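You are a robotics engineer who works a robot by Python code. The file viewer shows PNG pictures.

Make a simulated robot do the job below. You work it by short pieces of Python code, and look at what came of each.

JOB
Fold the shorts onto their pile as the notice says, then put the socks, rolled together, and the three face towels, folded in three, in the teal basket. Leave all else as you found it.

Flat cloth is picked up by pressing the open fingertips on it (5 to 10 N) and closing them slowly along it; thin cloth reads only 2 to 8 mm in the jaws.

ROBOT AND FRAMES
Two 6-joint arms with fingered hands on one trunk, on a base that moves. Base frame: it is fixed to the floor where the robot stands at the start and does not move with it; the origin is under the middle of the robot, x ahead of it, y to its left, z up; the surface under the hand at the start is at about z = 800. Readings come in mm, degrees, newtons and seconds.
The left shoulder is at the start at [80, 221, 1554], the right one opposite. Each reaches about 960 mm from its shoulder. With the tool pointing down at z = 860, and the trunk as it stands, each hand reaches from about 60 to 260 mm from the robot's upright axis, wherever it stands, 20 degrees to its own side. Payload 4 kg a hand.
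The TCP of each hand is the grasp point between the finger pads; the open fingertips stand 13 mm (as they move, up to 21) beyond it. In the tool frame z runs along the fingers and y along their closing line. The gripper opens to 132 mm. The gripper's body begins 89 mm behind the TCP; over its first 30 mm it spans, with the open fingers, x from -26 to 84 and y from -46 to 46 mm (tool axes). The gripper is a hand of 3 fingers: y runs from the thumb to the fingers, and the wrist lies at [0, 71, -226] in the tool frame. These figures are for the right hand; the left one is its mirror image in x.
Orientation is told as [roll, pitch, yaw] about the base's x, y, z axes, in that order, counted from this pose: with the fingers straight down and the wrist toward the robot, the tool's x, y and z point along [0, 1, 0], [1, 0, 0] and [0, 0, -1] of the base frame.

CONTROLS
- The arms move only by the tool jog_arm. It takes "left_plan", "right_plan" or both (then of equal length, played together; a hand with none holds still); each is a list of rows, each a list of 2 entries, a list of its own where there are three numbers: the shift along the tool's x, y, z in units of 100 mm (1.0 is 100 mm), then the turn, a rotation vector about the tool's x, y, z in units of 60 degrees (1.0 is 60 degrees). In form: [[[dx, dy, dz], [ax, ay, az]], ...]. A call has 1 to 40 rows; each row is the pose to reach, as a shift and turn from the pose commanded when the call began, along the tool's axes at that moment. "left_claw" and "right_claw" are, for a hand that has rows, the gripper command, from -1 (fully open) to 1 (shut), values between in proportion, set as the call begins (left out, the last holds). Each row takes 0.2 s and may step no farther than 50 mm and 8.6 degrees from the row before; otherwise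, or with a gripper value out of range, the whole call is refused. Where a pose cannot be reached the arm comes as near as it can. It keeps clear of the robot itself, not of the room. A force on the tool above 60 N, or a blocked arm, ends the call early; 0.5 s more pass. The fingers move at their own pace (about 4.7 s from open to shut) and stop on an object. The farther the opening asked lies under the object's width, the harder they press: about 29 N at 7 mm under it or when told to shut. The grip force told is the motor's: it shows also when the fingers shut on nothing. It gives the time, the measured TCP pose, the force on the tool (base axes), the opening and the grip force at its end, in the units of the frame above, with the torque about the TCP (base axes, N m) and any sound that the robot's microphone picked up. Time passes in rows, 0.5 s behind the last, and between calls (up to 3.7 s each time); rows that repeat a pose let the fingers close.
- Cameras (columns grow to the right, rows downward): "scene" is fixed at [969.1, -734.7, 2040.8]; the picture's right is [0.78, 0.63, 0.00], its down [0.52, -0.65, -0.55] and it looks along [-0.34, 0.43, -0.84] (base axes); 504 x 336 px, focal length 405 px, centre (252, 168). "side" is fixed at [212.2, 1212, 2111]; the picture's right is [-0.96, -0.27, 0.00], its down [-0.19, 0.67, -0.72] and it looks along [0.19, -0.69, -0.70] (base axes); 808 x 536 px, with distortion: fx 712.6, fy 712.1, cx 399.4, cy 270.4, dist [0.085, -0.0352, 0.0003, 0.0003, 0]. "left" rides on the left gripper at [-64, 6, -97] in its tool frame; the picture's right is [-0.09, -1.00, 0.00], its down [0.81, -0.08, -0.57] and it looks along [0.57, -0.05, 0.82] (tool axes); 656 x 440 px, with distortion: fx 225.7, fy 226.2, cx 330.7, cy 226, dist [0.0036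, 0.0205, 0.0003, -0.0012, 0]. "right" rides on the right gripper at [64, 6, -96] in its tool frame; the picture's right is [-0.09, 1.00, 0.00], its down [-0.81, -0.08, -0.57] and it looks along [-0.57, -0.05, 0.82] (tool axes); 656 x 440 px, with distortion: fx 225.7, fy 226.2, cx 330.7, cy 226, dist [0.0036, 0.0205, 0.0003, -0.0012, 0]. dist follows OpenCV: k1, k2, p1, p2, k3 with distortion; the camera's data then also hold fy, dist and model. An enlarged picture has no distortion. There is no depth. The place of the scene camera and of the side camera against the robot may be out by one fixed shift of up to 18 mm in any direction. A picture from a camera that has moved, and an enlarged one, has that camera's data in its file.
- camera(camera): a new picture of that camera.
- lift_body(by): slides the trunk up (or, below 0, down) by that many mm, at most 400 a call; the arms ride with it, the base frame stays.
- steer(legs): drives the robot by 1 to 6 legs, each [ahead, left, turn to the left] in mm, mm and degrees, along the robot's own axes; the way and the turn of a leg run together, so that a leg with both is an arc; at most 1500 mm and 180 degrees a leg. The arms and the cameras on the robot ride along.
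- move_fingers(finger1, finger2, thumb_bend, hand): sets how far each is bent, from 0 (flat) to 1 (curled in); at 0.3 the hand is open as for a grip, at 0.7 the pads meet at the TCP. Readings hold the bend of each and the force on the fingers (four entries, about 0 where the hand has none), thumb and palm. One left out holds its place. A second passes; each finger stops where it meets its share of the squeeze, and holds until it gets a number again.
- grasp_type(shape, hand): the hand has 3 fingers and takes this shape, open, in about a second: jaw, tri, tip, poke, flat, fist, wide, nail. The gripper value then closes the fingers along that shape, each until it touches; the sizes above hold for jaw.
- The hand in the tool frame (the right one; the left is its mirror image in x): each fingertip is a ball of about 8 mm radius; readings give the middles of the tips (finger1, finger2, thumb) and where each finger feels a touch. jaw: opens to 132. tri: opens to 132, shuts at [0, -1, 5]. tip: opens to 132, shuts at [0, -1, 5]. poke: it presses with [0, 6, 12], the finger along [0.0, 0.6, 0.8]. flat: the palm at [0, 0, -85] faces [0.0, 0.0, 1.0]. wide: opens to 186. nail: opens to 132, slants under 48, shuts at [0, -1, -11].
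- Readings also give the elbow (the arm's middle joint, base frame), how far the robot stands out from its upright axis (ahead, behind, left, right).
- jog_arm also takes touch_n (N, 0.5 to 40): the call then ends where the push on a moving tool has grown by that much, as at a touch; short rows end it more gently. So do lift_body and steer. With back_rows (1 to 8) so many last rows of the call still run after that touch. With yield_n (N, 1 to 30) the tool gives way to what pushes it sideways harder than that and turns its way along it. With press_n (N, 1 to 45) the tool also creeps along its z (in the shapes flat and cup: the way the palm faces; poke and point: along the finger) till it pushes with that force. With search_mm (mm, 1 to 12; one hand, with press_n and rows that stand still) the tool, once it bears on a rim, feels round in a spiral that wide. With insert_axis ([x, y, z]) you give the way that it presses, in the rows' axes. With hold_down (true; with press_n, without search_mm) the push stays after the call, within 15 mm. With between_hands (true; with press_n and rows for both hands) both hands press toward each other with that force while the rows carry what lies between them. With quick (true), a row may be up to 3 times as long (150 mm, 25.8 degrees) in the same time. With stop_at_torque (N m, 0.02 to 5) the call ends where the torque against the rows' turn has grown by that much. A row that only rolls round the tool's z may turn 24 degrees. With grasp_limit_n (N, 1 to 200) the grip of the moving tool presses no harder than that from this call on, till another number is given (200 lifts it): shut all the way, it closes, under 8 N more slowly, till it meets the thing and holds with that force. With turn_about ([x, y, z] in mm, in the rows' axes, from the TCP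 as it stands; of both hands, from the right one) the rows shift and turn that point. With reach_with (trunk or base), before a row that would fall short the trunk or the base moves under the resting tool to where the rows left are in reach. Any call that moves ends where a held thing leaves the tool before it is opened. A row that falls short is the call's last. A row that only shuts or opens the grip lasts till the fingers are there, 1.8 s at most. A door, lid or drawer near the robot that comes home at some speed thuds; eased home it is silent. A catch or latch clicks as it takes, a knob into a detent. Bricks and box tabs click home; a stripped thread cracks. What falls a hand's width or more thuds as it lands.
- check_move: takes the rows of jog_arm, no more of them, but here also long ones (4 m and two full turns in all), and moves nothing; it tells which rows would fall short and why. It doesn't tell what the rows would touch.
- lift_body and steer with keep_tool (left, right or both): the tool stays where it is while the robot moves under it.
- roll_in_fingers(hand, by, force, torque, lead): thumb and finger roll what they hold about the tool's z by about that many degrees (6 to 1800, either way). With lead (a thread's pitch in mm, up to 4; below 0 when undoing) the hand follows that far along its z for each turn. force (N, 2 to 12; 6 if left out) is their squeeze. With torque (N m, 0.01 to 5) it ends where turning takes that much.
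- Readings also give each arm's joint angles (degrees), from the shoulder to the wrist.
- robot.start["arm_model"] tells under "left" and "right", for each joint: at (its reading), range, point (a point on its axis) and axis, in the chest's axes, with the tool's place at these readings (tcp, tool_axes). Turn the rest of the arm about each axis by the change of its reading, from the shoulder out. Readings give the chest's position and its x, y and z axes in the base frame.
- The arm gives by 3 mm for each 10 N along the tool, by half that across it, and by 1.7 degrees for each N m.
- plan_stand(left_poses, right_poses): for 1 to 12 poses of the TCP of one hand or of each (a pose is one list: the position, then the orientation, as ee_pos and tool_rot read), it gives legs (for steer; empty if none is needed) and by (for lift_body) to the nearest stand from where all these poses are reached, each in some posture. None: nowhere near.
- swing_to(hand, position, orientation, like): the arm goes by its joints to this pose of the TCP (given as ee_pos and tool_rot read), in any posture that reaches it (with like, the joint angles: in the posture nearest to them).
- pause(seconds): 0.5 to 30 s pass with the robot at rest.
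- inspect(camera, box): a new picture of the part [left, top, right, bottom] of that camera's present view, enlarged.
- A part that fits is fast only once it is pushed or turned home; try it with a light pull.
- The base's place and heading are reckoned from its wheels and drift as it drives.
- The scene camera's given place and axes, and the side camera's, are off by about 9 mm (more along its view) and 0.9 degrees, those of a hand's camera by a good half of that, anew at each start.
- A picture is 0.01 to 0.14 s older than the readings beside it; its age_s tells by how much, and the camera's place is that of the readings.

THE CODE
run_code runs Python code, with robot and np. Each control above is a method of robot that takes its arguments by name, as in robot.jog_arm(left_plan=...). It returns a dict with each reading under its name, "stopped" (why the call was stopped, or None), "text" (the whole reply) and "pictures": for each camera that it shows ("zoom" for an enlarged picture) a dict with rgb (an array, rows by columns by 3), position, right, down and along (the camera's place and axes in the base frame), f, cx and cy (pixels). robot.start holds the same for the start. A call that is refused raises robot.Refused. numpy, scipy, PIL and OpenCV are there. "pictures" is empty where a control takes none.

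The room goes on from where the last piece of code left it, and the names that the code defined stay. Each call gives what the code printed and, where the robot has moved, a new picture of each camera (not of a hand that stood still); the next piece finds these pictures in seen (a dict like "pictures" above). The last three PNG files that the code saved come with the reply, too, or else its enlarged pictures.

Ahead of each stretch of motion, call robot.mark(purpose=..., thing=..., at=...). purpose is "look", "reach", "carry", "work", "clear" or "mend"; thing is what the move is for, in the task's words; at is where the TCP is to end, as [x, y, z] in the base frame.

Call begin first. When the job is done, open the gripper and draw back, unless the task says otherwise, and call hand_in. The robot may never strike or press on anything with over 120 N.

Request:
begin()

```text
The code runs in /workdir/runs/start0.
time: 0.0
left_ee_pos: [583.3, 171.9, 922.7]
left_tool_rot: [0.1, 0.2, 0.0]
left_force: [0.0, 0.0, 0.0]
left_ft_torque: [0.0, 0.0, 0.0]
left_opening: 131.8
left_grasp_force: 0.0
left_shape: jaw
left_bend: [0.3, 0.3, 0.3]
left_finger forces: [0.0, 0.0, 0.1, 0.0, 0.1, 0.0]
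left_fingertips: [[-12.2, 73.6, 5.1], [11.6, 74.4, 3.8], [0.5, -74.9, 3.9]]
left_joint angles: [-4.9, 36.0, 0.0, 39.5, 3.4, -115.4, 5.3]
left_elbow: [330.0, 199.0, 1273.0]
right_ee_pos: [603.2, -315.3, 950.1]
right_tool_rot: [0.0, 0.1, 0.0]
right_force: [0.0, 0.0, 0.0]
right_ft_torque: [0.0, 0.0, 0.0]
right_opening: 131.8
right_grasp_force: 0.1
right_shape: jaw
right_bend: [0.3, 0.3, 0.3]
right_finger forces: [0.0, 0.0, 0.0, 0.1, 0.0, 0.0]
right_fingertips: [[11.9, 73.7, 4.9], [-11.7, 74.2, 4.8], [0.0, -75.0, 4.3]]
right_joint angles: [9.1, 40.8, 0.0, 35.7, -6.5, -115.9, -9.8]
right_elbow: [350.0, -264.0, 1295.0]
trunk travel left (down, up): [-806.0, 34.0]
robot x, y, heading: [0.7, 1.8, 0.1]
stands out: [730.0, 290.0, 300.0, 360.0]
chest position: [5.5, -0.6, 1553.6]
chest axes: [[1.0, 0.0, -0.0035], [0.0, 1.0, 0.0004], [0.0035, -0.0004, 1.0]]
at 0 s; pictures: scene, right, left, side
```

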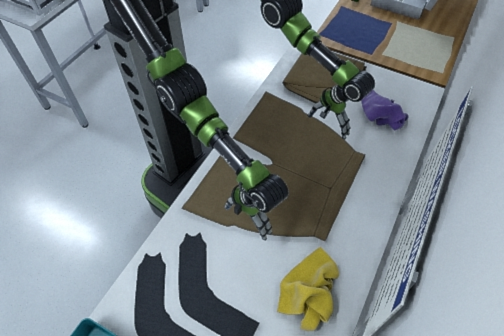

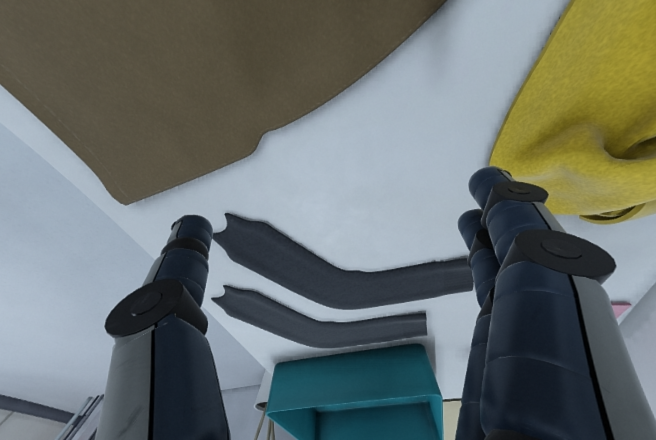

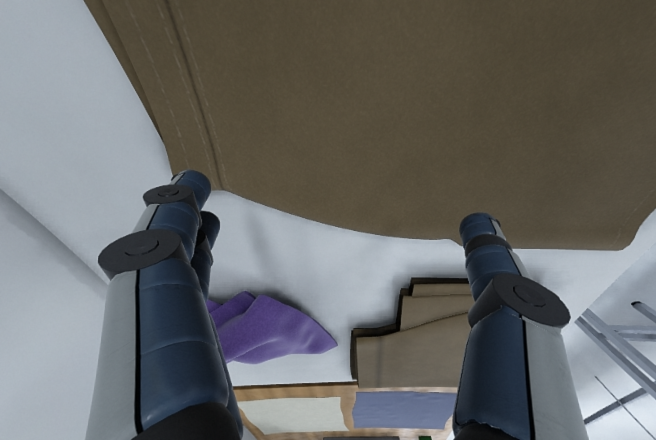

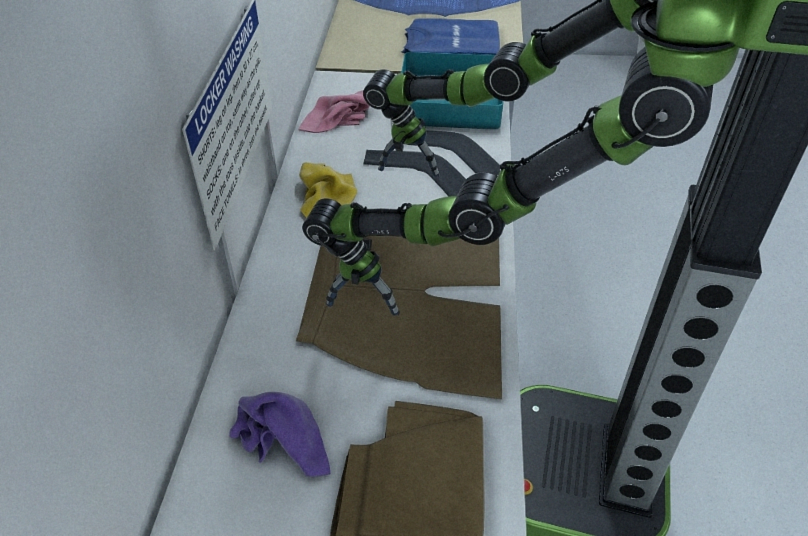

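```python
from PIL import Image
import cv2, json
print(robot.start.keys())
print(robot.start['arm_model'])
r=robot.inspect(camera='side', box=[170,0,290,260])
z=r['pictures']['zoom']; print({k:(v if k!='rgb' else v.shape) for k,v in z.items()})
Image.fromarray(z['rgb']).save('n1.png')
r2=robot.inspect(camera='scene', box=[350,80,490,336])
z2=r2['pictures']['zoom']; print({k:(v if k!='rgb' else v.shape) for k,v in z2.items()})
Image.fromarray(z2['rgb']).save('n2.png')
for k,p in robot.start['pictures'].items():
    print(k,{a:(v if a!='rgb' else v.shape) for a,v in p.items()})
```

```text
dict_keys(['stopped', 'text', 'time', 'left_ee_pos', 'left_tool_rot', 'left_force', 'left_ft_torque', 'left_opening', 'left_grasp_force', 'left_shape', 'left_bend', 'left_finger forces', 'left_fingertips', 'left_joint angles', 'left_elbow', 'right_ee_pos', 'right_tool_rot', 'right_force', 'right_ft_torque', 'right_opening', 'right_grasp_force', 'right_shape', 'right_bend', 'right_finger forces', 'right_fingertips', 'right_joint angles', 'right_elbow', 'trunk travel left (down, up)', 'robot x, y, heading', 'stands out', 'chest position', 'chest axes', 'pictures', 'arm_model'])
{'left': {'at': [-4.88, 35.99, 0.0, 39.54, 3.44, -115.38, 5.27], 'range': [[-107.0, 107.0], [-66.0, 124.0], [0.0, 0.0], [2.0, 147.0], [-164.0, 164.0], [-115.0, 115.0], [-172.0, 172.0]], 'point': [[74.1, 221.5, 103.9], [74.5, 221.5, 0.3], [140.7, 215.8, -90.5], [325.7, 200.0, -279.9], [422.0, 191.8, -343.6], [646.6, 172.6, -400.9], [601.8, 172.6, -454.7]], 'axis': [[-0.0035, 0.0004, 1.0], [-0.085, -0.9964, 0.0001], [0.0, 0.0, 0.0], [-0.085, -0.9964, 0.0001], [-0.9657, 0.0824, 0.2464], [-0.0701, -0.9958, 0.0583], [0.6399, -0.0001, 0.7684]], 'slides': [False, False, False, False, False, False, False], 'tcp': [576.7, 172.7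, -626.8], 'tool_axes': [[-0.0004, 1.0, 0.0005], [1.0, 0.0004, 0.0037], [0.0037, 0.0005, -1.0]]}, 'right': {'at': [9.05, 40.82, 0.0, 35.7, -6.45, -115.92, -9.8], 'range': [[-107.0, 107.0], [-66.0, 124.0], [0.0, 0.0], [2.0, 147.0], [-164.0, 164.0], [-115.0, 115.0], [-172.0, 172.0]], 'point': [[74.1, -220.2, 104.1], [74.5, -220.2, 0.5], [147.4, -231.8, -84.4], [345.9, -263.4, -257.5], [442.4, -278.8, -319.6], [666.0, -314.4, -373.0], [621.3, -314.4, -426.8]], 'axis': [[0.0035, -0.0004, -1.0], [-0.1573, -0.9875, -0.0002], [0.0, 0.0, 0.0], [-0.1573, -0.9875, -0.0002], [0.9612, -0.1531, -0.2297], [-0.1308, -0.9854, 0.1092], [-0.6387, -0.0005, -0.7694]], 'slides': [False, False, False, False, False, False, False], 'tcp': [596.5, -314.5, -598.9], 'tool_axes': [[-0.0001, 1.0, -0.0005], [1.0, 0.0001, 0.0053], [0.0053, -0.0005, -1.0]]}}
{'position': array([ 212.2, 1212. , 2111. ]), 'right': array([-0.9628, -0.2702,  0.    ]), 'down': array([-0.1881,  0.6701, -0.718 ]), 'along': array([ 0.194 , -0.6913, -0.696 ]), 'f': 1494.2, 'cx': 755.8, 'cy': 560.3, 'age_s': 0.033, 'rgb': (539, 808, 3)}
{'position': array([ 969.1, -734.7, 2040.8]), 'right': array([0.7796, 0.6263, 0.    ]), 'down': array([ 0.5243, -0.6526, -0.547 ]), 'along': array([-0.3426,  0.4264, -0.8371]), 'f': 531.5, 'cx': 173.2, 'cy': 115.5, 'age_s': 0.033, 'rgb': (336, 504, 3)}
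scene {'position': array([ 969.1, -734.7, 2040.8]), 'right': array([0.7796, 0.6263, 0.    ]), 'down': array([ 0.5243, -0.6526, -0.547 ]), 'along': array([-0.3426,  0.4264, -0.8371]), 'f': 405.0, 'cx': 252.0, 'cy': 168.0, 'age_s': 0.033, 'rgb': (336, 504, 3)}
right {'position': array([ 609.5, -251.9, 1046.5]), 'right': array([ 9.957e-01, -9.240e-02, -1.000e-04]), 'down': array([-0.0755, -0.8143,  0.5754]), 'along': array([-0.0532, -0.5729, -0.8178]), 'f': 225.7, 'cx': 330.7, 'cy': 226.0, 'fy': 226.2, 'dist': array([ 0.0036,  0.0205,  0.0003, -0.0012,  0.    ]), 'model': 'radial', 'age_s': 0.047, 'rgb': (440, 656, 3)}
left {'position': array([ 588.8,  107.8, 1019.3]), 'right': array([-0.9956, -0.0935,  0.0017]), 'down': array([-0.0755,  0.8141,  0.5758]), 'along': array([-0.0553,  0.5732, -0.8176]), 'f': 225.7, 'cx': 330.7, 'cy': 226.0, 'fy': 226.2, 'dist': array([ 0.0036,  0.0205,  0.0003, -0.0012,  0.    ]), 'model': 'radial', 'age_s': 0.032, 'rgb': (440, 656, 3)}
side {'position': array([ 212.2, 1212. , 2111. ]), 'right': array([-0.9628, -0.2702,  0.    ]), 'down': array([-0.1881,  0.6701, -0.718 ]), 'along': array([ 0.194 , -0.6913, -0.696 ]), 'f': 712.6, 'cx': 399.4, 'cy': 270.4, 'fy': 712.1, 'dist': array([ 0.085 , -0.0352,  0.0003,  0.0003,  0.    ]), 'model': 'radial', 'age_s': 0.033, 'rgb': (536, 808, 3)}
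at 0 s; pictures: n1.png, n2.png
```

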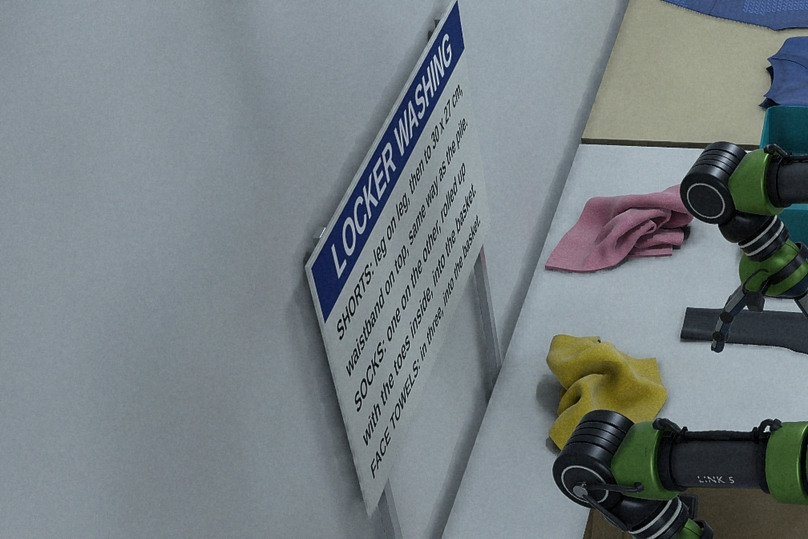

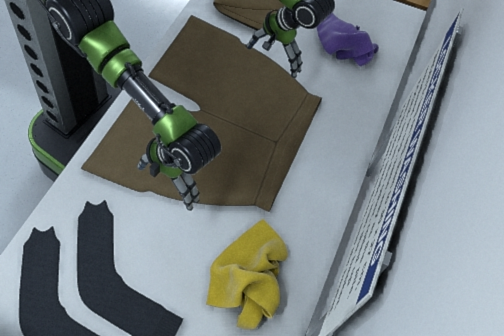

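```python
im=np.array(Image.open('n1.png'))
src=np.float32([[305,265],[457,0],[493,222],[370,517]])
dst=np.float32([[0,0],[1000,0],[1000,500],[0,500]])
H=cv2.getPerspectiveTransform(src,dst)
Image.fromarray(cv2.warpPerspective(im,H,(1000,500),flags=cv2.INTER_CUBIC)).save('n1r.png')

def proj(p,P):
    P=np.asarray(P,float); d=P-np.asarray(p['position'])
    x=d@np.asarray(p['right']); y=d@np.asarray(p['down']); z=d@np.asarray(p['along'])
    z=np.where(z<1,np.nan,z)
    x=x/z;y=y/z
    if 'dist' in p and p['dist'] is not None:
        k1,k2,p1,p2,k3=p['dist']; r2=x*x+y*y
        rad=1+k1*r2+k2*r2*r2+k3*r2**3
        x,y=x*rad+2*p1*x*y+p2*(r2+2*x*x), y*rad+p1*(r2+2*y*y)+2*p2*x*y
        x=np.where(r2>4,np.nan,x)
    return np.stack([p['cx']+p['f']*x,p['cy']+p.get('fy',p['f'])*y],-1)
def ray(p,u,v):
    x=(u-p['cx'])/p['f']; y=(v-p['cy'])/p.get('fy',p['f'])
    if 'dist' in p and p['dist'] is not None:
        K=np.array([[p['f'],0,p['cx']],[0,p.get('fy',p['f']),p['cy']],[0,0,1]])
        x,y=cv2.undistortPointsIter(np.array([[[u,v]]],float),K,np.array(p['dist']),None,None,(3,50,1e-8))[0,0]
    d=x*np.asarray(p['right'])+y*np.asarray(p['down'])+np.asarray(p['along'])
    return d/np.linalg.norm(d)
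def bp(p,u,v,z=800):
    d=ray(p,u,v); o=np.asarray(p['position'],float)
    return o+d*(z-o[2])/d[2]
def tri(obs):
    A=np.zeros((3,3));b=np.zeros(3)
    for p,u,v in obs:
        d=ray(p,u,v);M=np.eye(3)-np.outer(d,d);A+=M;b+=M@np.asarray(p['position'],float)
    X=np.linalg.solve(A,b)
    return X,[float(np.linalg.norm(np.cross(X-p['position'],ray(p,u,v)))) for p,u,v in obs]
def ortho(p,xr,yr,s=1.0,z=800,grid=100,gain=1.0):
    # picture: up = +x, left = +y
    xs=np.arange(xr[1],xr[0],-1/s); ys=np.arange(yr[1],yr[0],-1/s)
    X,Y=np.meshgrid(xs,ys,indexing='ij')
    uv=proj(p,np.stack([X,Y,np.full_like(X,z)],-1)); uv=np.nan_to_num(uv,nan=-10).astype(np.float32)
    o=cv2.remap(p['rgb'],uv[...,0],uv[...,1],cv2.INTER_CUBIC)
    if gain!=1.0: o=(255*(o/255.)**(1/gain)).astype(np.uint8)
    o=np.ascontiguousarray(o)
    if grid:
        ov=o.copy()
        for x in np.arange(np.ceil(xr[0]/grid)*grid,xr[1]+1,grid):
            r=int(round((xr[1]-x)*s)); cv2.line(ov,(0,r),(o.shape[1],r),(255,0,0),1)
        for y in np.arange(np.ceil(yr[0]/grid)*grid,yr[1]+1,grid):
            c=int(round((yr[1]-y)*s)); cv2.line(ov,(c,0),(c,o.shape[0]),(255,0,0),1)
        o=cv2.addWeighted(o,0.72,ov,0.28,0)
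        for x in np.arange(np.ceil(xr[0]/grid)*grid,xr[1]+1,grid):
            r=int(round((xr[1]-x)*s)); cv2.putText(o,str(int(x)),(2,r-2),0,0.4,(255,255,0),1)
        for y in np.arange(np.ceil(yr[0]/grid)*grid,yr[1]+1,grid):
            c=int(round((yr[1]-y)*s)); cv2.putText(o,str(int(y)),(c+2,12),0,0.4,(255,255,0),1)
    return o
def save(a,n): Image.fromarray(a).save(n)
S0=robot.start['pictures']
save(ortho(S0['side'],(100,1050),(-1500,900),0.65),'o_side.png')
save(ortho(S0['scene'],(100,1050),(-1100,1300),0.65),'o_scene.png')
```

```text
at 0 s; pictures: n1r.png, o_side.png, o_scene.png
```

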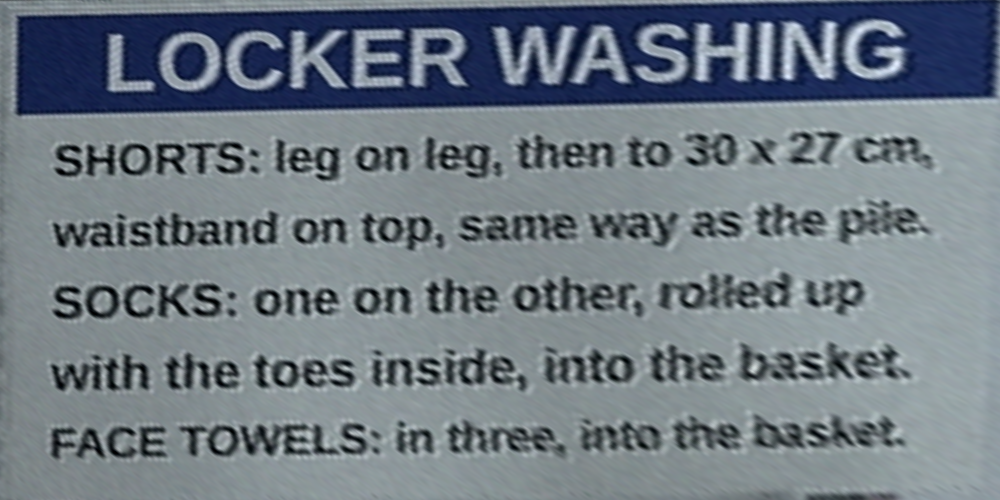

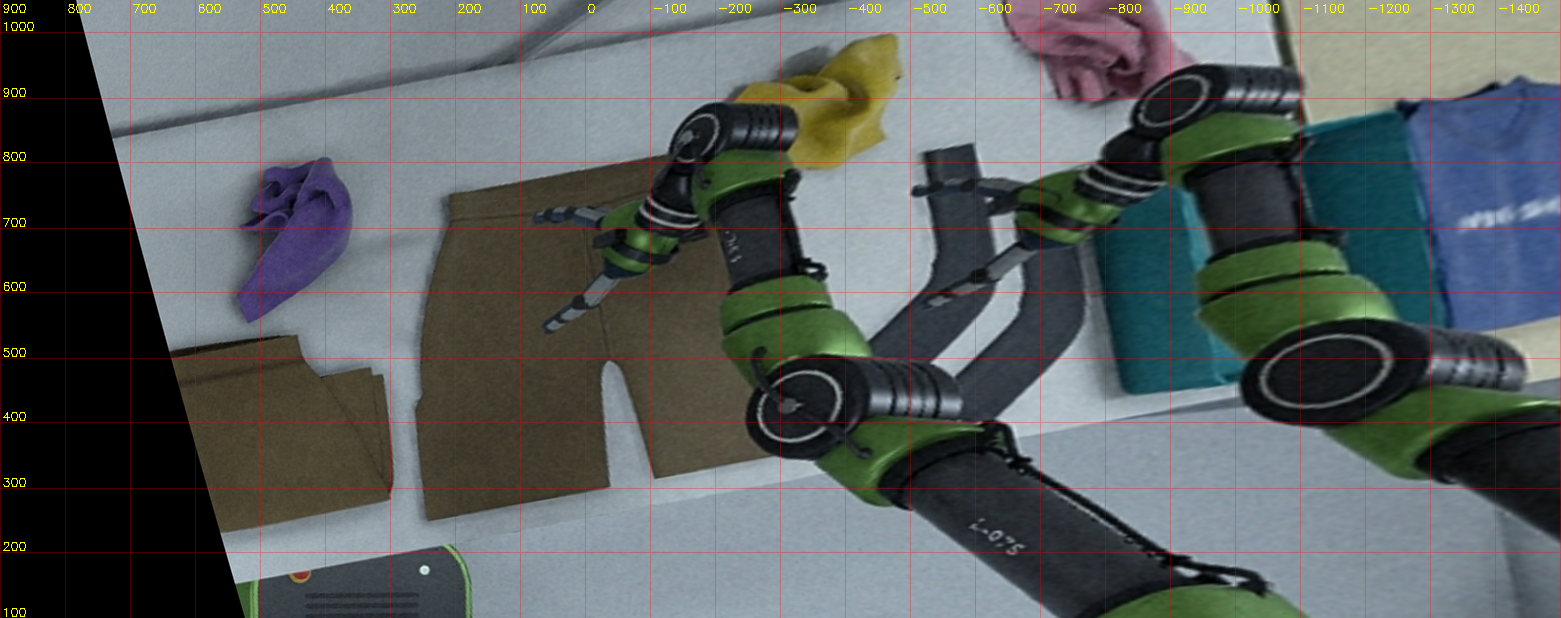

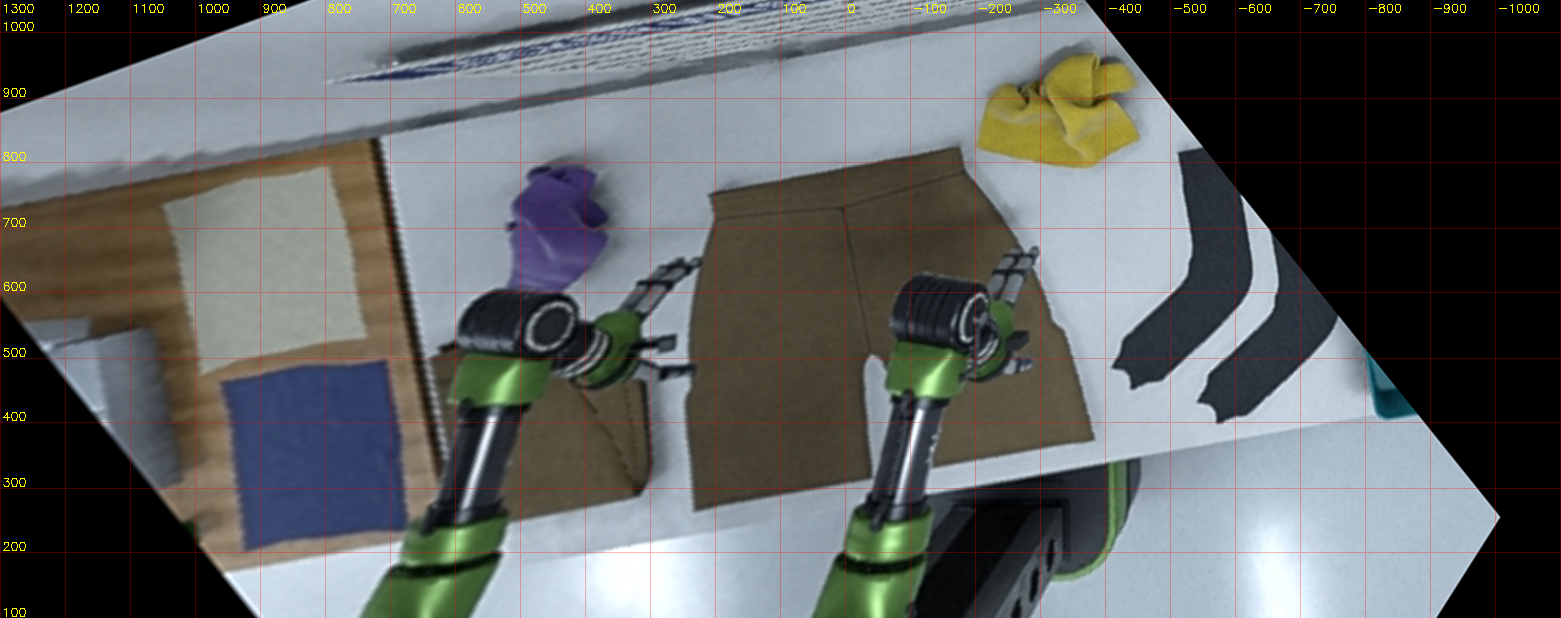

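```python
def zoom(cam,box,name=None,gain=1.0):
    z=robot.inspect(camera=cam,box=[int(b) for b in box])['pictures']['zoom']
    if name:
        a=z['rgb']
        if gain!=1: a=(255*(a/255.)**(1/gain)).astype(np.uint8)
        save(a,name)
    return z
zp=zoom('side',[300,380,530,536],'z1.png',1.5)
zl=zoom('left',[330,255,500,420],'z2.png',1.5)
zs=zoom('scene',[270,30,400,120],'z3.png',1.5)
```

```text
at 0 s; pictures: z1.png, z2.png, z3.png
```

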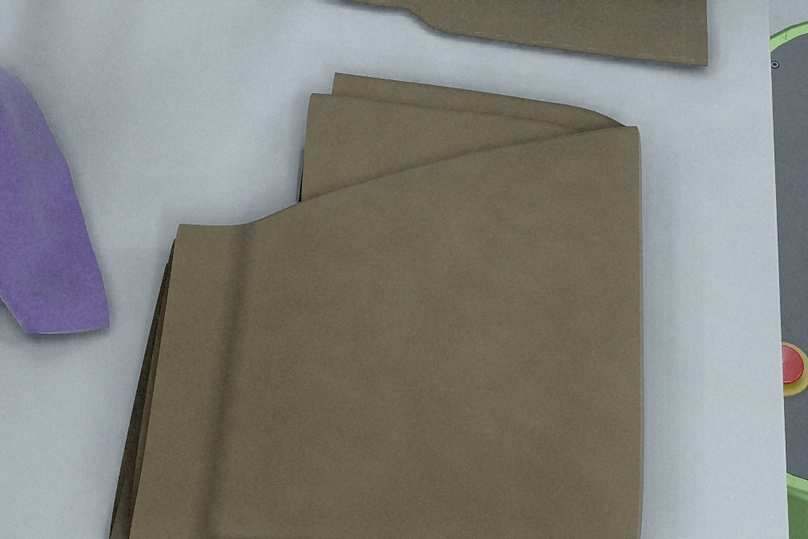

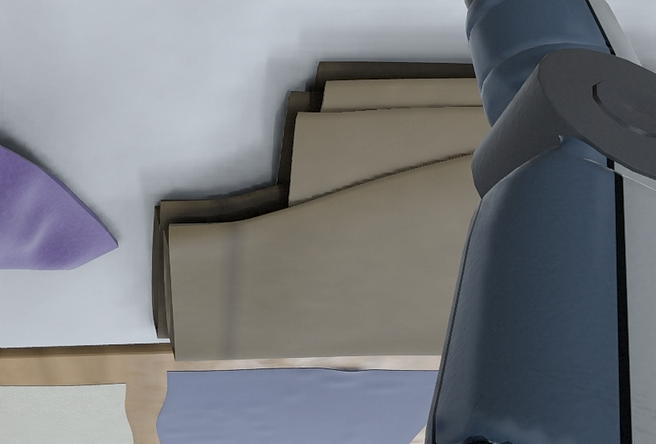

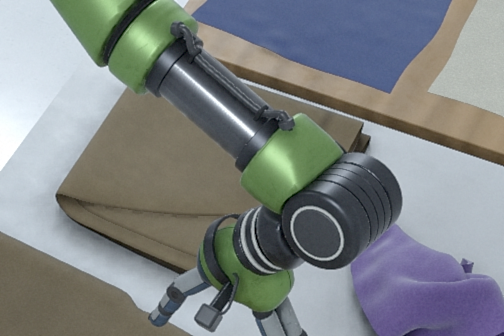

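```python
zb=zoom('side',[280,10,530,180],'z1.png',1.3)
zr=zoom('right',[190,190,490,440],'z2.png',1.3)
zs2=zoom('scene',[60,210,350,336],'z3.png',1.3)
```

```text
at 0 s; pictures: z1.png, z2.png, z3.png
```

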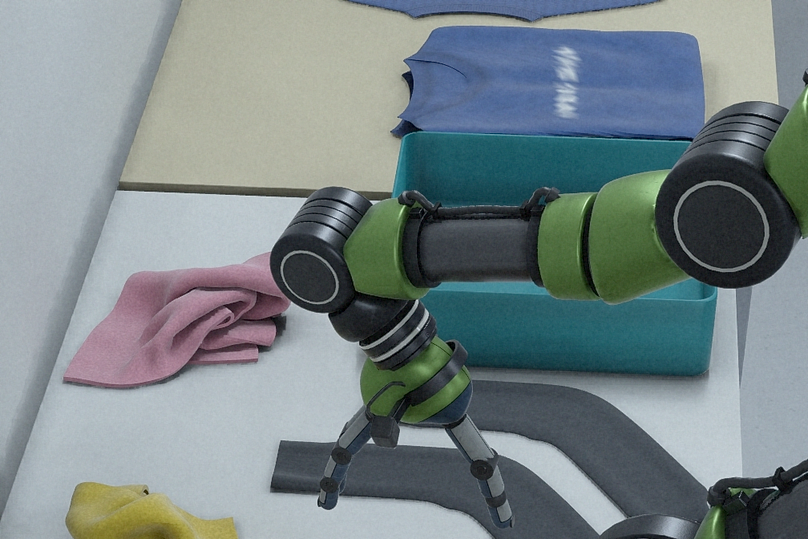

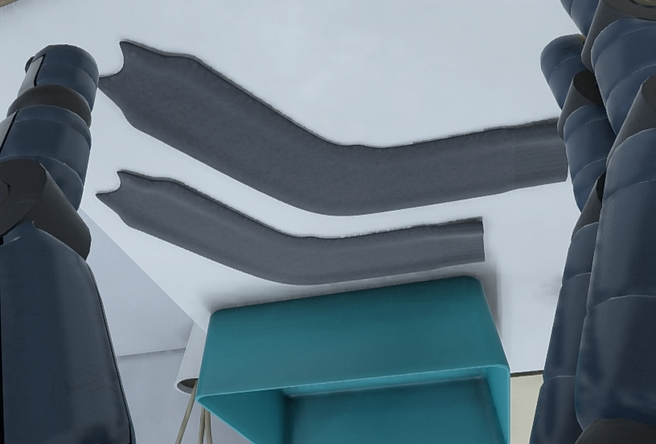

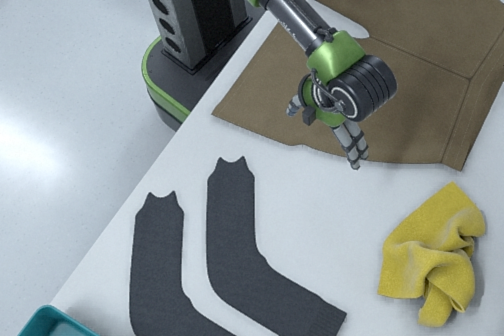

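```python
for cam,pts in [('side',[(526,530),(518,330),(513,210),(510,130)]),('scene',[(90,315),(140,247),(180,192),(265,80)])]:
    P=np.array([bp(S0[cam],*q) for q in pts]); print(cam,P.round(0)); 
    print(np.degrees(np.arctan(-np.polyfit(P[:,1],P[:,0],1)[0])))
TH=np.radians(10.5)
def Rz(a): c,s=np.cos(a),np.sin(a); return np.array([[c,-s,0],[s,c,0],[0,0,1]])
RT=Rz(TH)
def T2B(p): return np.asarray(p,float)@RT.T
def B2T(p): return np.asarray(p,float)@RT
def camT(p):
    q=dict(p)
    for k in ['position','right','down','along']: q[k]=B2T(p[k])
    return q
def ot(p,ur,vr,s=1.0,z=800,grid=100,gain=1.3): return ortho(camT(p),ur,vr,s,z,grid,gain)
a=ot(S0['side'],(200,1000),(-1250,650),0.8); b=ot(S0['scene'],(200,1000),(-1250,650),0.8)
save(np.vstack([a,b]),'o1.png')
a=ot(S0['left'],(200,1000),(-1250,650),0.8); b=ot(S0['right'],(200,1000),(-1250,650),0.8)
save(np.vstack([a,b]),'o2.png')
print(robot.start['text'])
```

```text
side [[ 154.  528.  800.]
 [ 244.   32.  800.]
 [ 330. -420.  800.]
 [ 406. -829.  800.]]
10.546028715579343
scene [[ 413. -808.  800.]
 [ 370. -569.  800.]
 [ 327. -340.  800.]
 [ 224.  282.  800.]]
9.83515422745537
time: 0.0
left_ee_pos: [583.3, 171.9, 922.7]
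left_tool_rot: [0.1, 0.2, 0.0]
left_force: [0.0, 0.0, 0.0]
left_ft_torque: [0.0, 0.0, 0.0]
left_opening: 131.8
left_grasp_force: 0.0
left_shape: jaw
left_bend: [0.3, 0.3, 0.3]
left_finger forces: [0.0, 0.0, 0.1, 0.0, 0.1, 0.0]
left_fingertips: [[-12.2, 73.6, 5.1], [11.6, 74.4, 3.8], [0.5, -74.9, 3.9]]
left_joint angles: [-4.9, 36.0, 0.0, 39.5, 3.4, -115.4, 5.3]
left_elbow: [330.0, 199.0, 1273.0]
right_ee_pos: [603.2, -315.3, 950.1]
right_tool_rot: [0.0, 0.1, 0.0]
right_force: [0.0, 0.0, 0.0]
right_ft_torque: [0.0, 0.0, 0.0]
right_opening: 131.8
right_grasp_force: 0.1
right_shape: jaw
right_bend: [0.3, 0.3, 0.3]
right_finger forces: [0.0, 0.0, 0.0, 0.1, 0.0, 0.0]
right_fingertips: [[11.9, 73.7, 4.9], [-11.7, 74.2, 4.8], [0.0, -75.0, 4.3]]
right_joint angles: [9.1, 40.8, 0.0, 35.7, -6.5, -115.9, -9.8]
right_elbow: [350.0, -264.0, 1295.0]
trunk travel left (down, up): [-806.0, 34.0]
robot x, y, heading: [0.7, 1.8, 0.1]
stands out: [730.0, 290.0, 300.0, 360.0]
chest position: [5.5, -0.6, 1553.6]
chest axes: [[1.0, 0.0, -0.0035], [0.0, 1.0, 0.0004], [0.0035, -0.0004, 1.0]]
at 0 s; pictures: o1.png, o2.png
```

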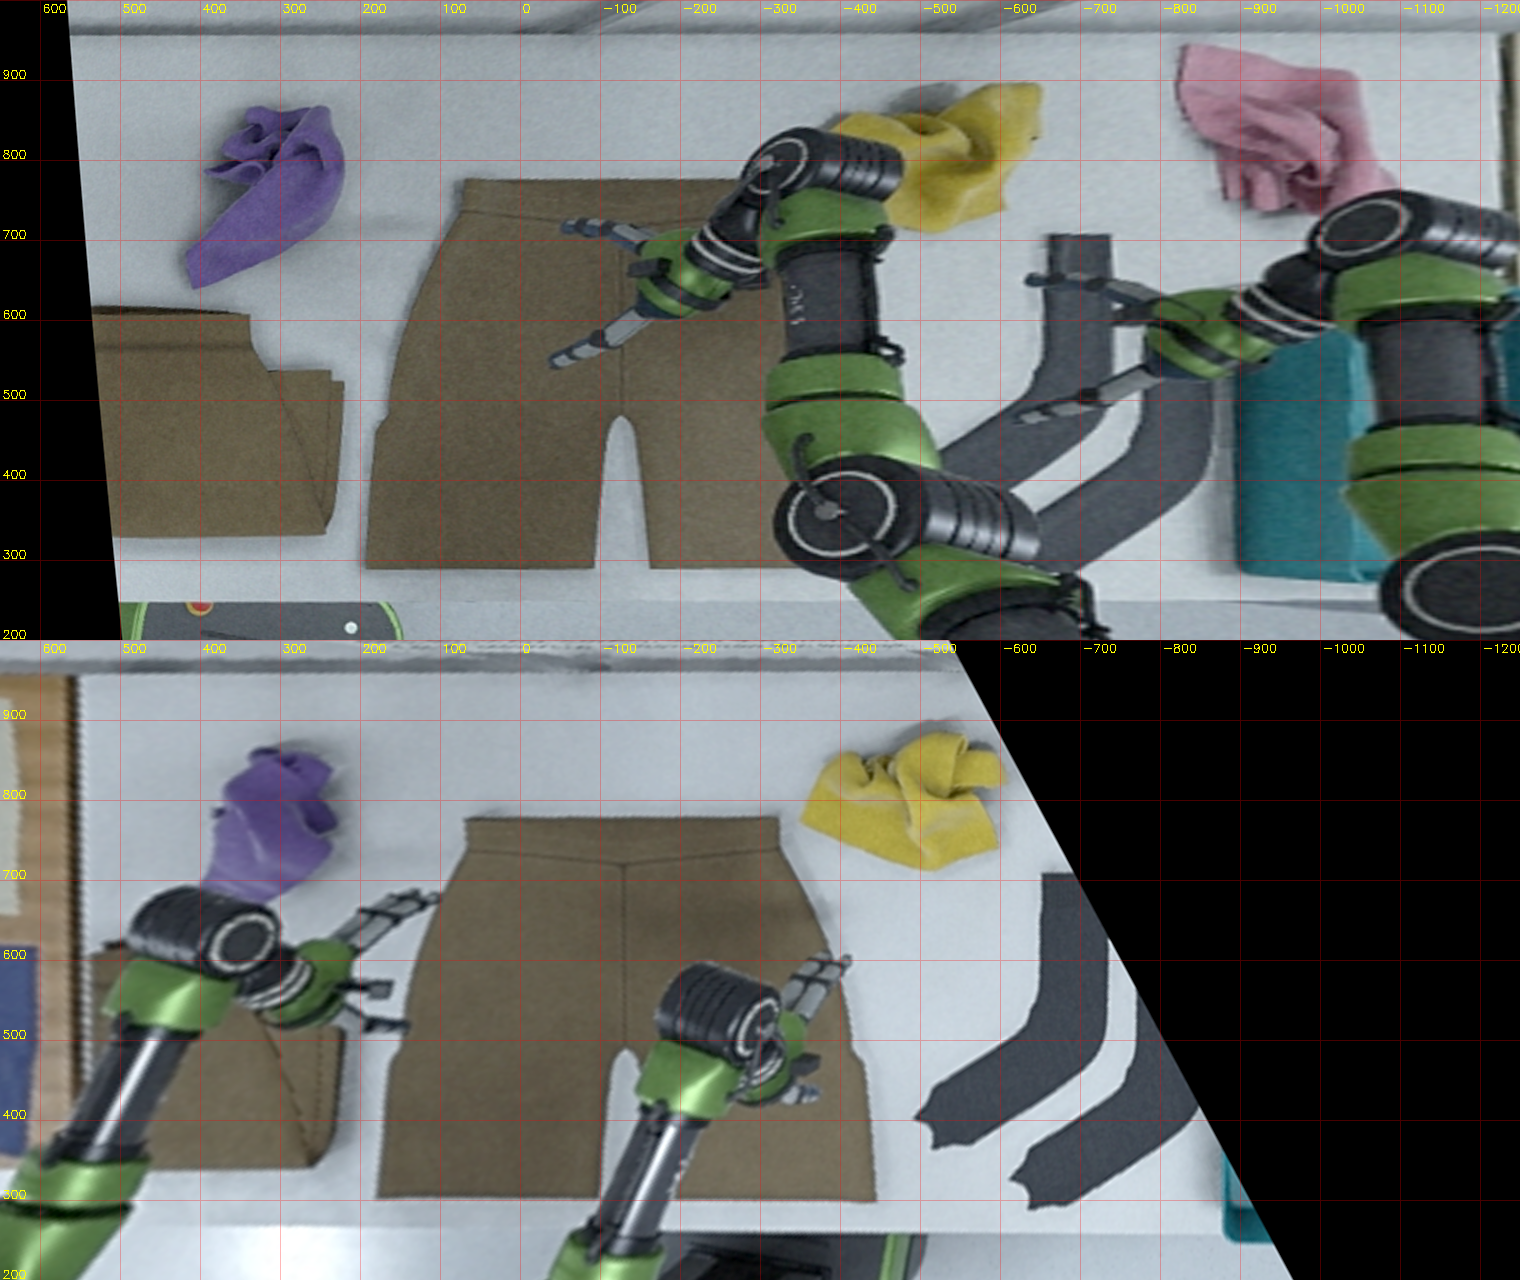

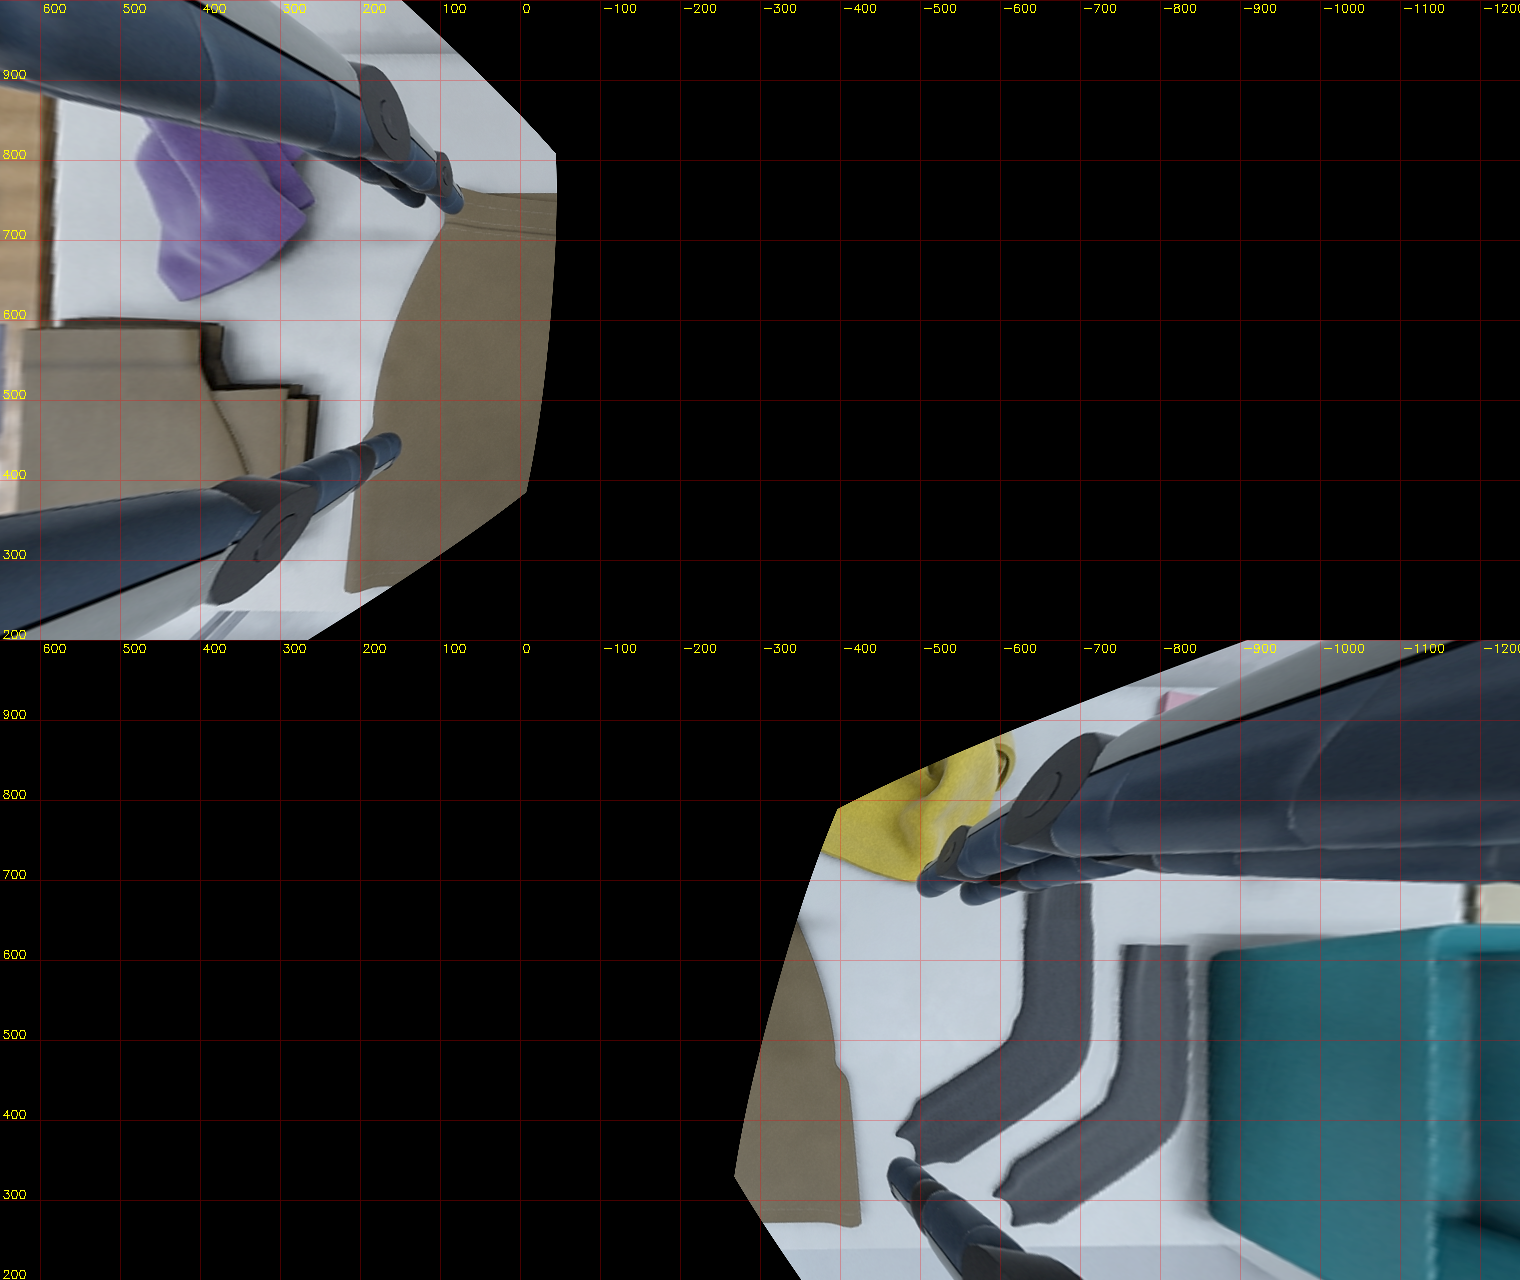

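```python
from scipy.spatial.transform import Rotation as Rot
R0=np.array([[0,1,0],[1,0,0],[0,0,-1]],float).T
def rpy2R(r): return Rot.from_euler('xyz',r,degrees=True).as_matrix()@R0
def R2rpy(R): return Rot.from_matrix(R@R0.T).as_euler('xyz',degrees=True)
def pose(st,h): return np.array(st[h+'_ee_pos'],float), rpy2R(st[h+'_tool_rot'])
def tips(st,h):
    p,R=pose(st,h); return p+np.array(st[h+'_fingertips'])@R.T
st=robot.start
def marked(z,pts,gain=1.4):
    a=np.ascontiguousarray((255*(z['rgb']/255.)**(1/gain)).astype(np.uint8))
    for q in proj(z,pts):
        if np.all(np.isfinite(q)): cv2.drawMarker(a,(int(round(q[0])),int(round(q[1]))),(255,0,0),0,10,1)
    return a
Z={}
Z['sl']=zoom('side',[285,255,420,350]); Z['sr']=zoom('side',[350,120,470,200])
Z['cl']=zoom('scene',[295,95,375,160]); Z['cr']=zoom('scene',[215,185,295,250])
save(np.hstack([marked(Z['sl'],tips(st,'left')),marked(Z['sr'],tips(st,'right'))]),'z1.png')
save(cv2.resize(np.hstack([marked(Z['cl'],tips(st,'left')),marked(Z['cr'],tips(st,'right'))]),None,fx=1.5,fy=1.5,interpolation=cv2.INTER_CUBIC),'z2.png')
save(np.hstack([marked(S0['left'],tips(st,'left')),marked(S0['right'],tips(st,'right'))]),'z3.png')
for k,h in [('sl','left'),('sr','right'),('cl','left'),('cr','right')]: print(k,proj(Z[k],tips(st,h)).round(1).tolist(), Z[k]['f'])
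for h in ['left','right']: print(proj(S0[h],tips(st,h)).round(1).tolist())
```

```text
sl [[315.7, 255.2], [294.0, 293.8], [658.4, 347.8]] 4041.8
sr [[239.2, 356.8], [254.4, 323.2], [602.9, 397.9]] 4803.9
cl [[287.1, 182.8], [306.9, 160.9], [117.8, 67.1]] 2093.5
cr [[310.2, 199.1], [285.6, 229.0], [100.3, 70.0]] 2093.5
[[179.1, 181.0], [189.3, 223.2], [466.0, 227.8]]
[[480.3, 181.1], [468.6, 221.8], [191.9, 225.8]]
at 0 s; pictures: z1.png, z2.png, z3.png
```

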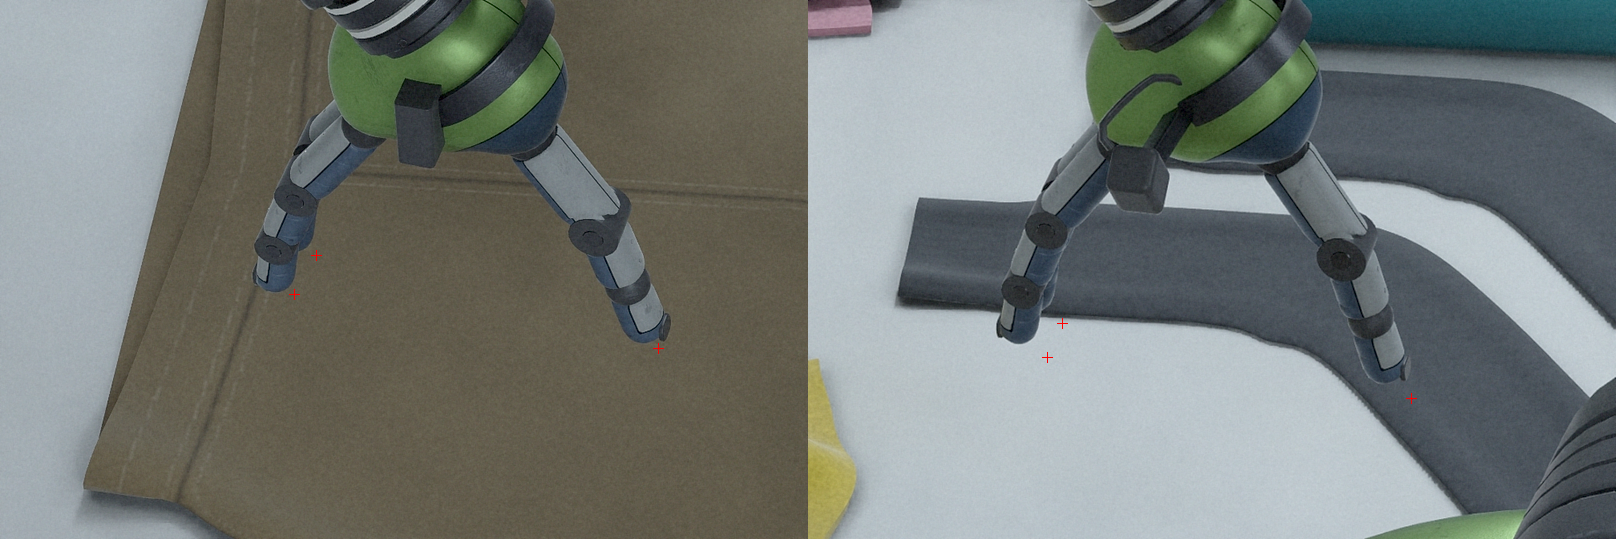

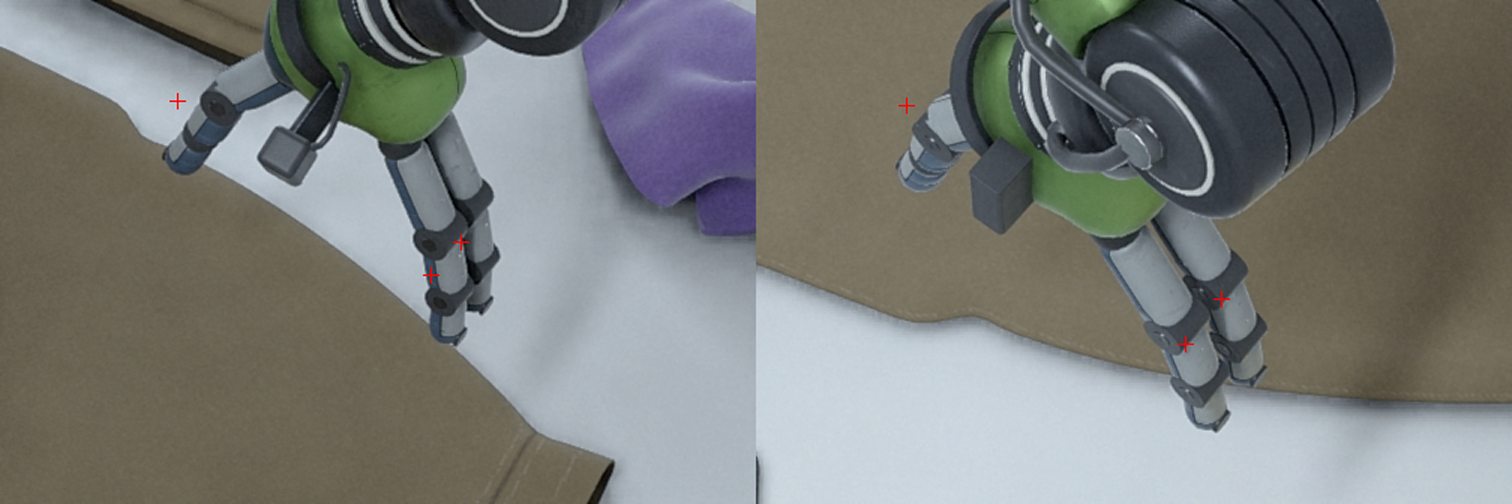

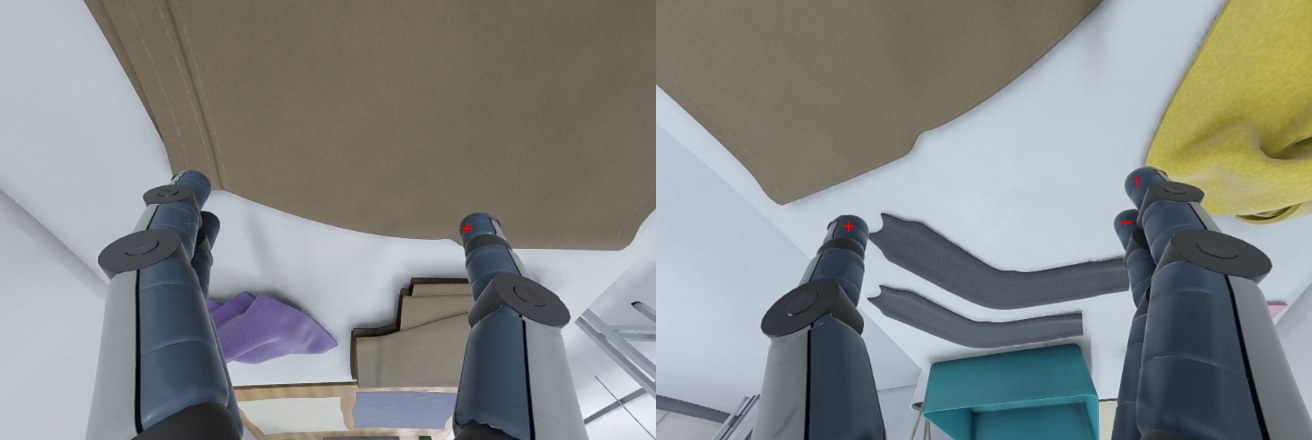

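```python
def patch(cam,uv,half=14,size=240):
    w=S0[cam]['rgb'].shape[1];h=S0[cam]['rgb'].shape[0]
    bw=w/6/2; bh=h/6/2
    x0=min(max(uv[0]-bw,0),w-2*bw); y0=min(max(uv[1]-bh,0),h-2*bh)
    z=zoom(cam,[x0,y0,x0+2*bw,y0+2*bh])
    base=robot_pic[cam]
    d=ray(base,*uv); c=proj(z,np.asarray(base['position'])+1000*d)
    x0=int(round(c[0]))-size//4; y0=int(round(c[1]))-size//4
    M=np.float32([[2,0,-2*x0],[0,2,-2*y0]])
    a=cv2.warpAffine(z['rgb'],M,(size,size),flags=cv2.INTER_CUBIC)
    a=(255*(a/255.)**(1/1.3)).astype(np.uint8)
    q=dict(z); q['f']=z['f']*2; q['cx']=2*(z['cx']-x0); q['cy']=2*(z['cy']-y0); q['rgb']=a
    return q
robot_pic=S0
L=[('side','hemL',(501,398)),('side','hemLi',(500,306)),('side','hemRi',(499,286)),('side','waistL',(297,342)),('side','cuff1a',(363,163)),('side','cuff1b',(366,150)),
('side','pink',(299,130)),('side','pileA',(395,401)),('side','purp',(330,474)),
('scene','hemR',(182,208)),('scene','hemL',(266,92)),('scene','waistL',(365,154)),('scene','waistR',(327,240)),('scene','toe1a',(186,234)),('scene','toe1b',(201,234)),('scene','toe2a',(146,254)),('scene','toe2b',(160,253)),('scene','cuff1a',(259,323)),
('left','hemL',(628,249)),('left','pileA',(412,278)),('left','purp',(338,346)),
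('right','hemR',(127,204)),('right','toe1a',(226,213)),('right','toe2a',(224,285)),('right','toe2b',(212,299)),('right','pink',(612,302)),('right','toe1b',(213,234))]
PA=[patch(c,uv) for c,n,uv in L]
tiles=[]
for (c,n,uv),q in zip(L,PA):
    a=q['rgb'].copy(); cv2.putText(a,c+' '+n,(3,14),0,0.5,(255,255,0),1); cv2.drawMarker(a,(120,120),(255,0,0),0,6,1); cv2.rectangle(a,(0,0),(239,239),(0,0,0),1); tiles.append(a)
while len(tiles)%6: tiles.append(np.zeros_like(tiles[0]))
save(np.vstack([np.hstack(tiles[i:i+6]) for i in range(0,len(tiles),6)]),'z1.png')
```

```text
at 0 s; pictures: z1.png
```

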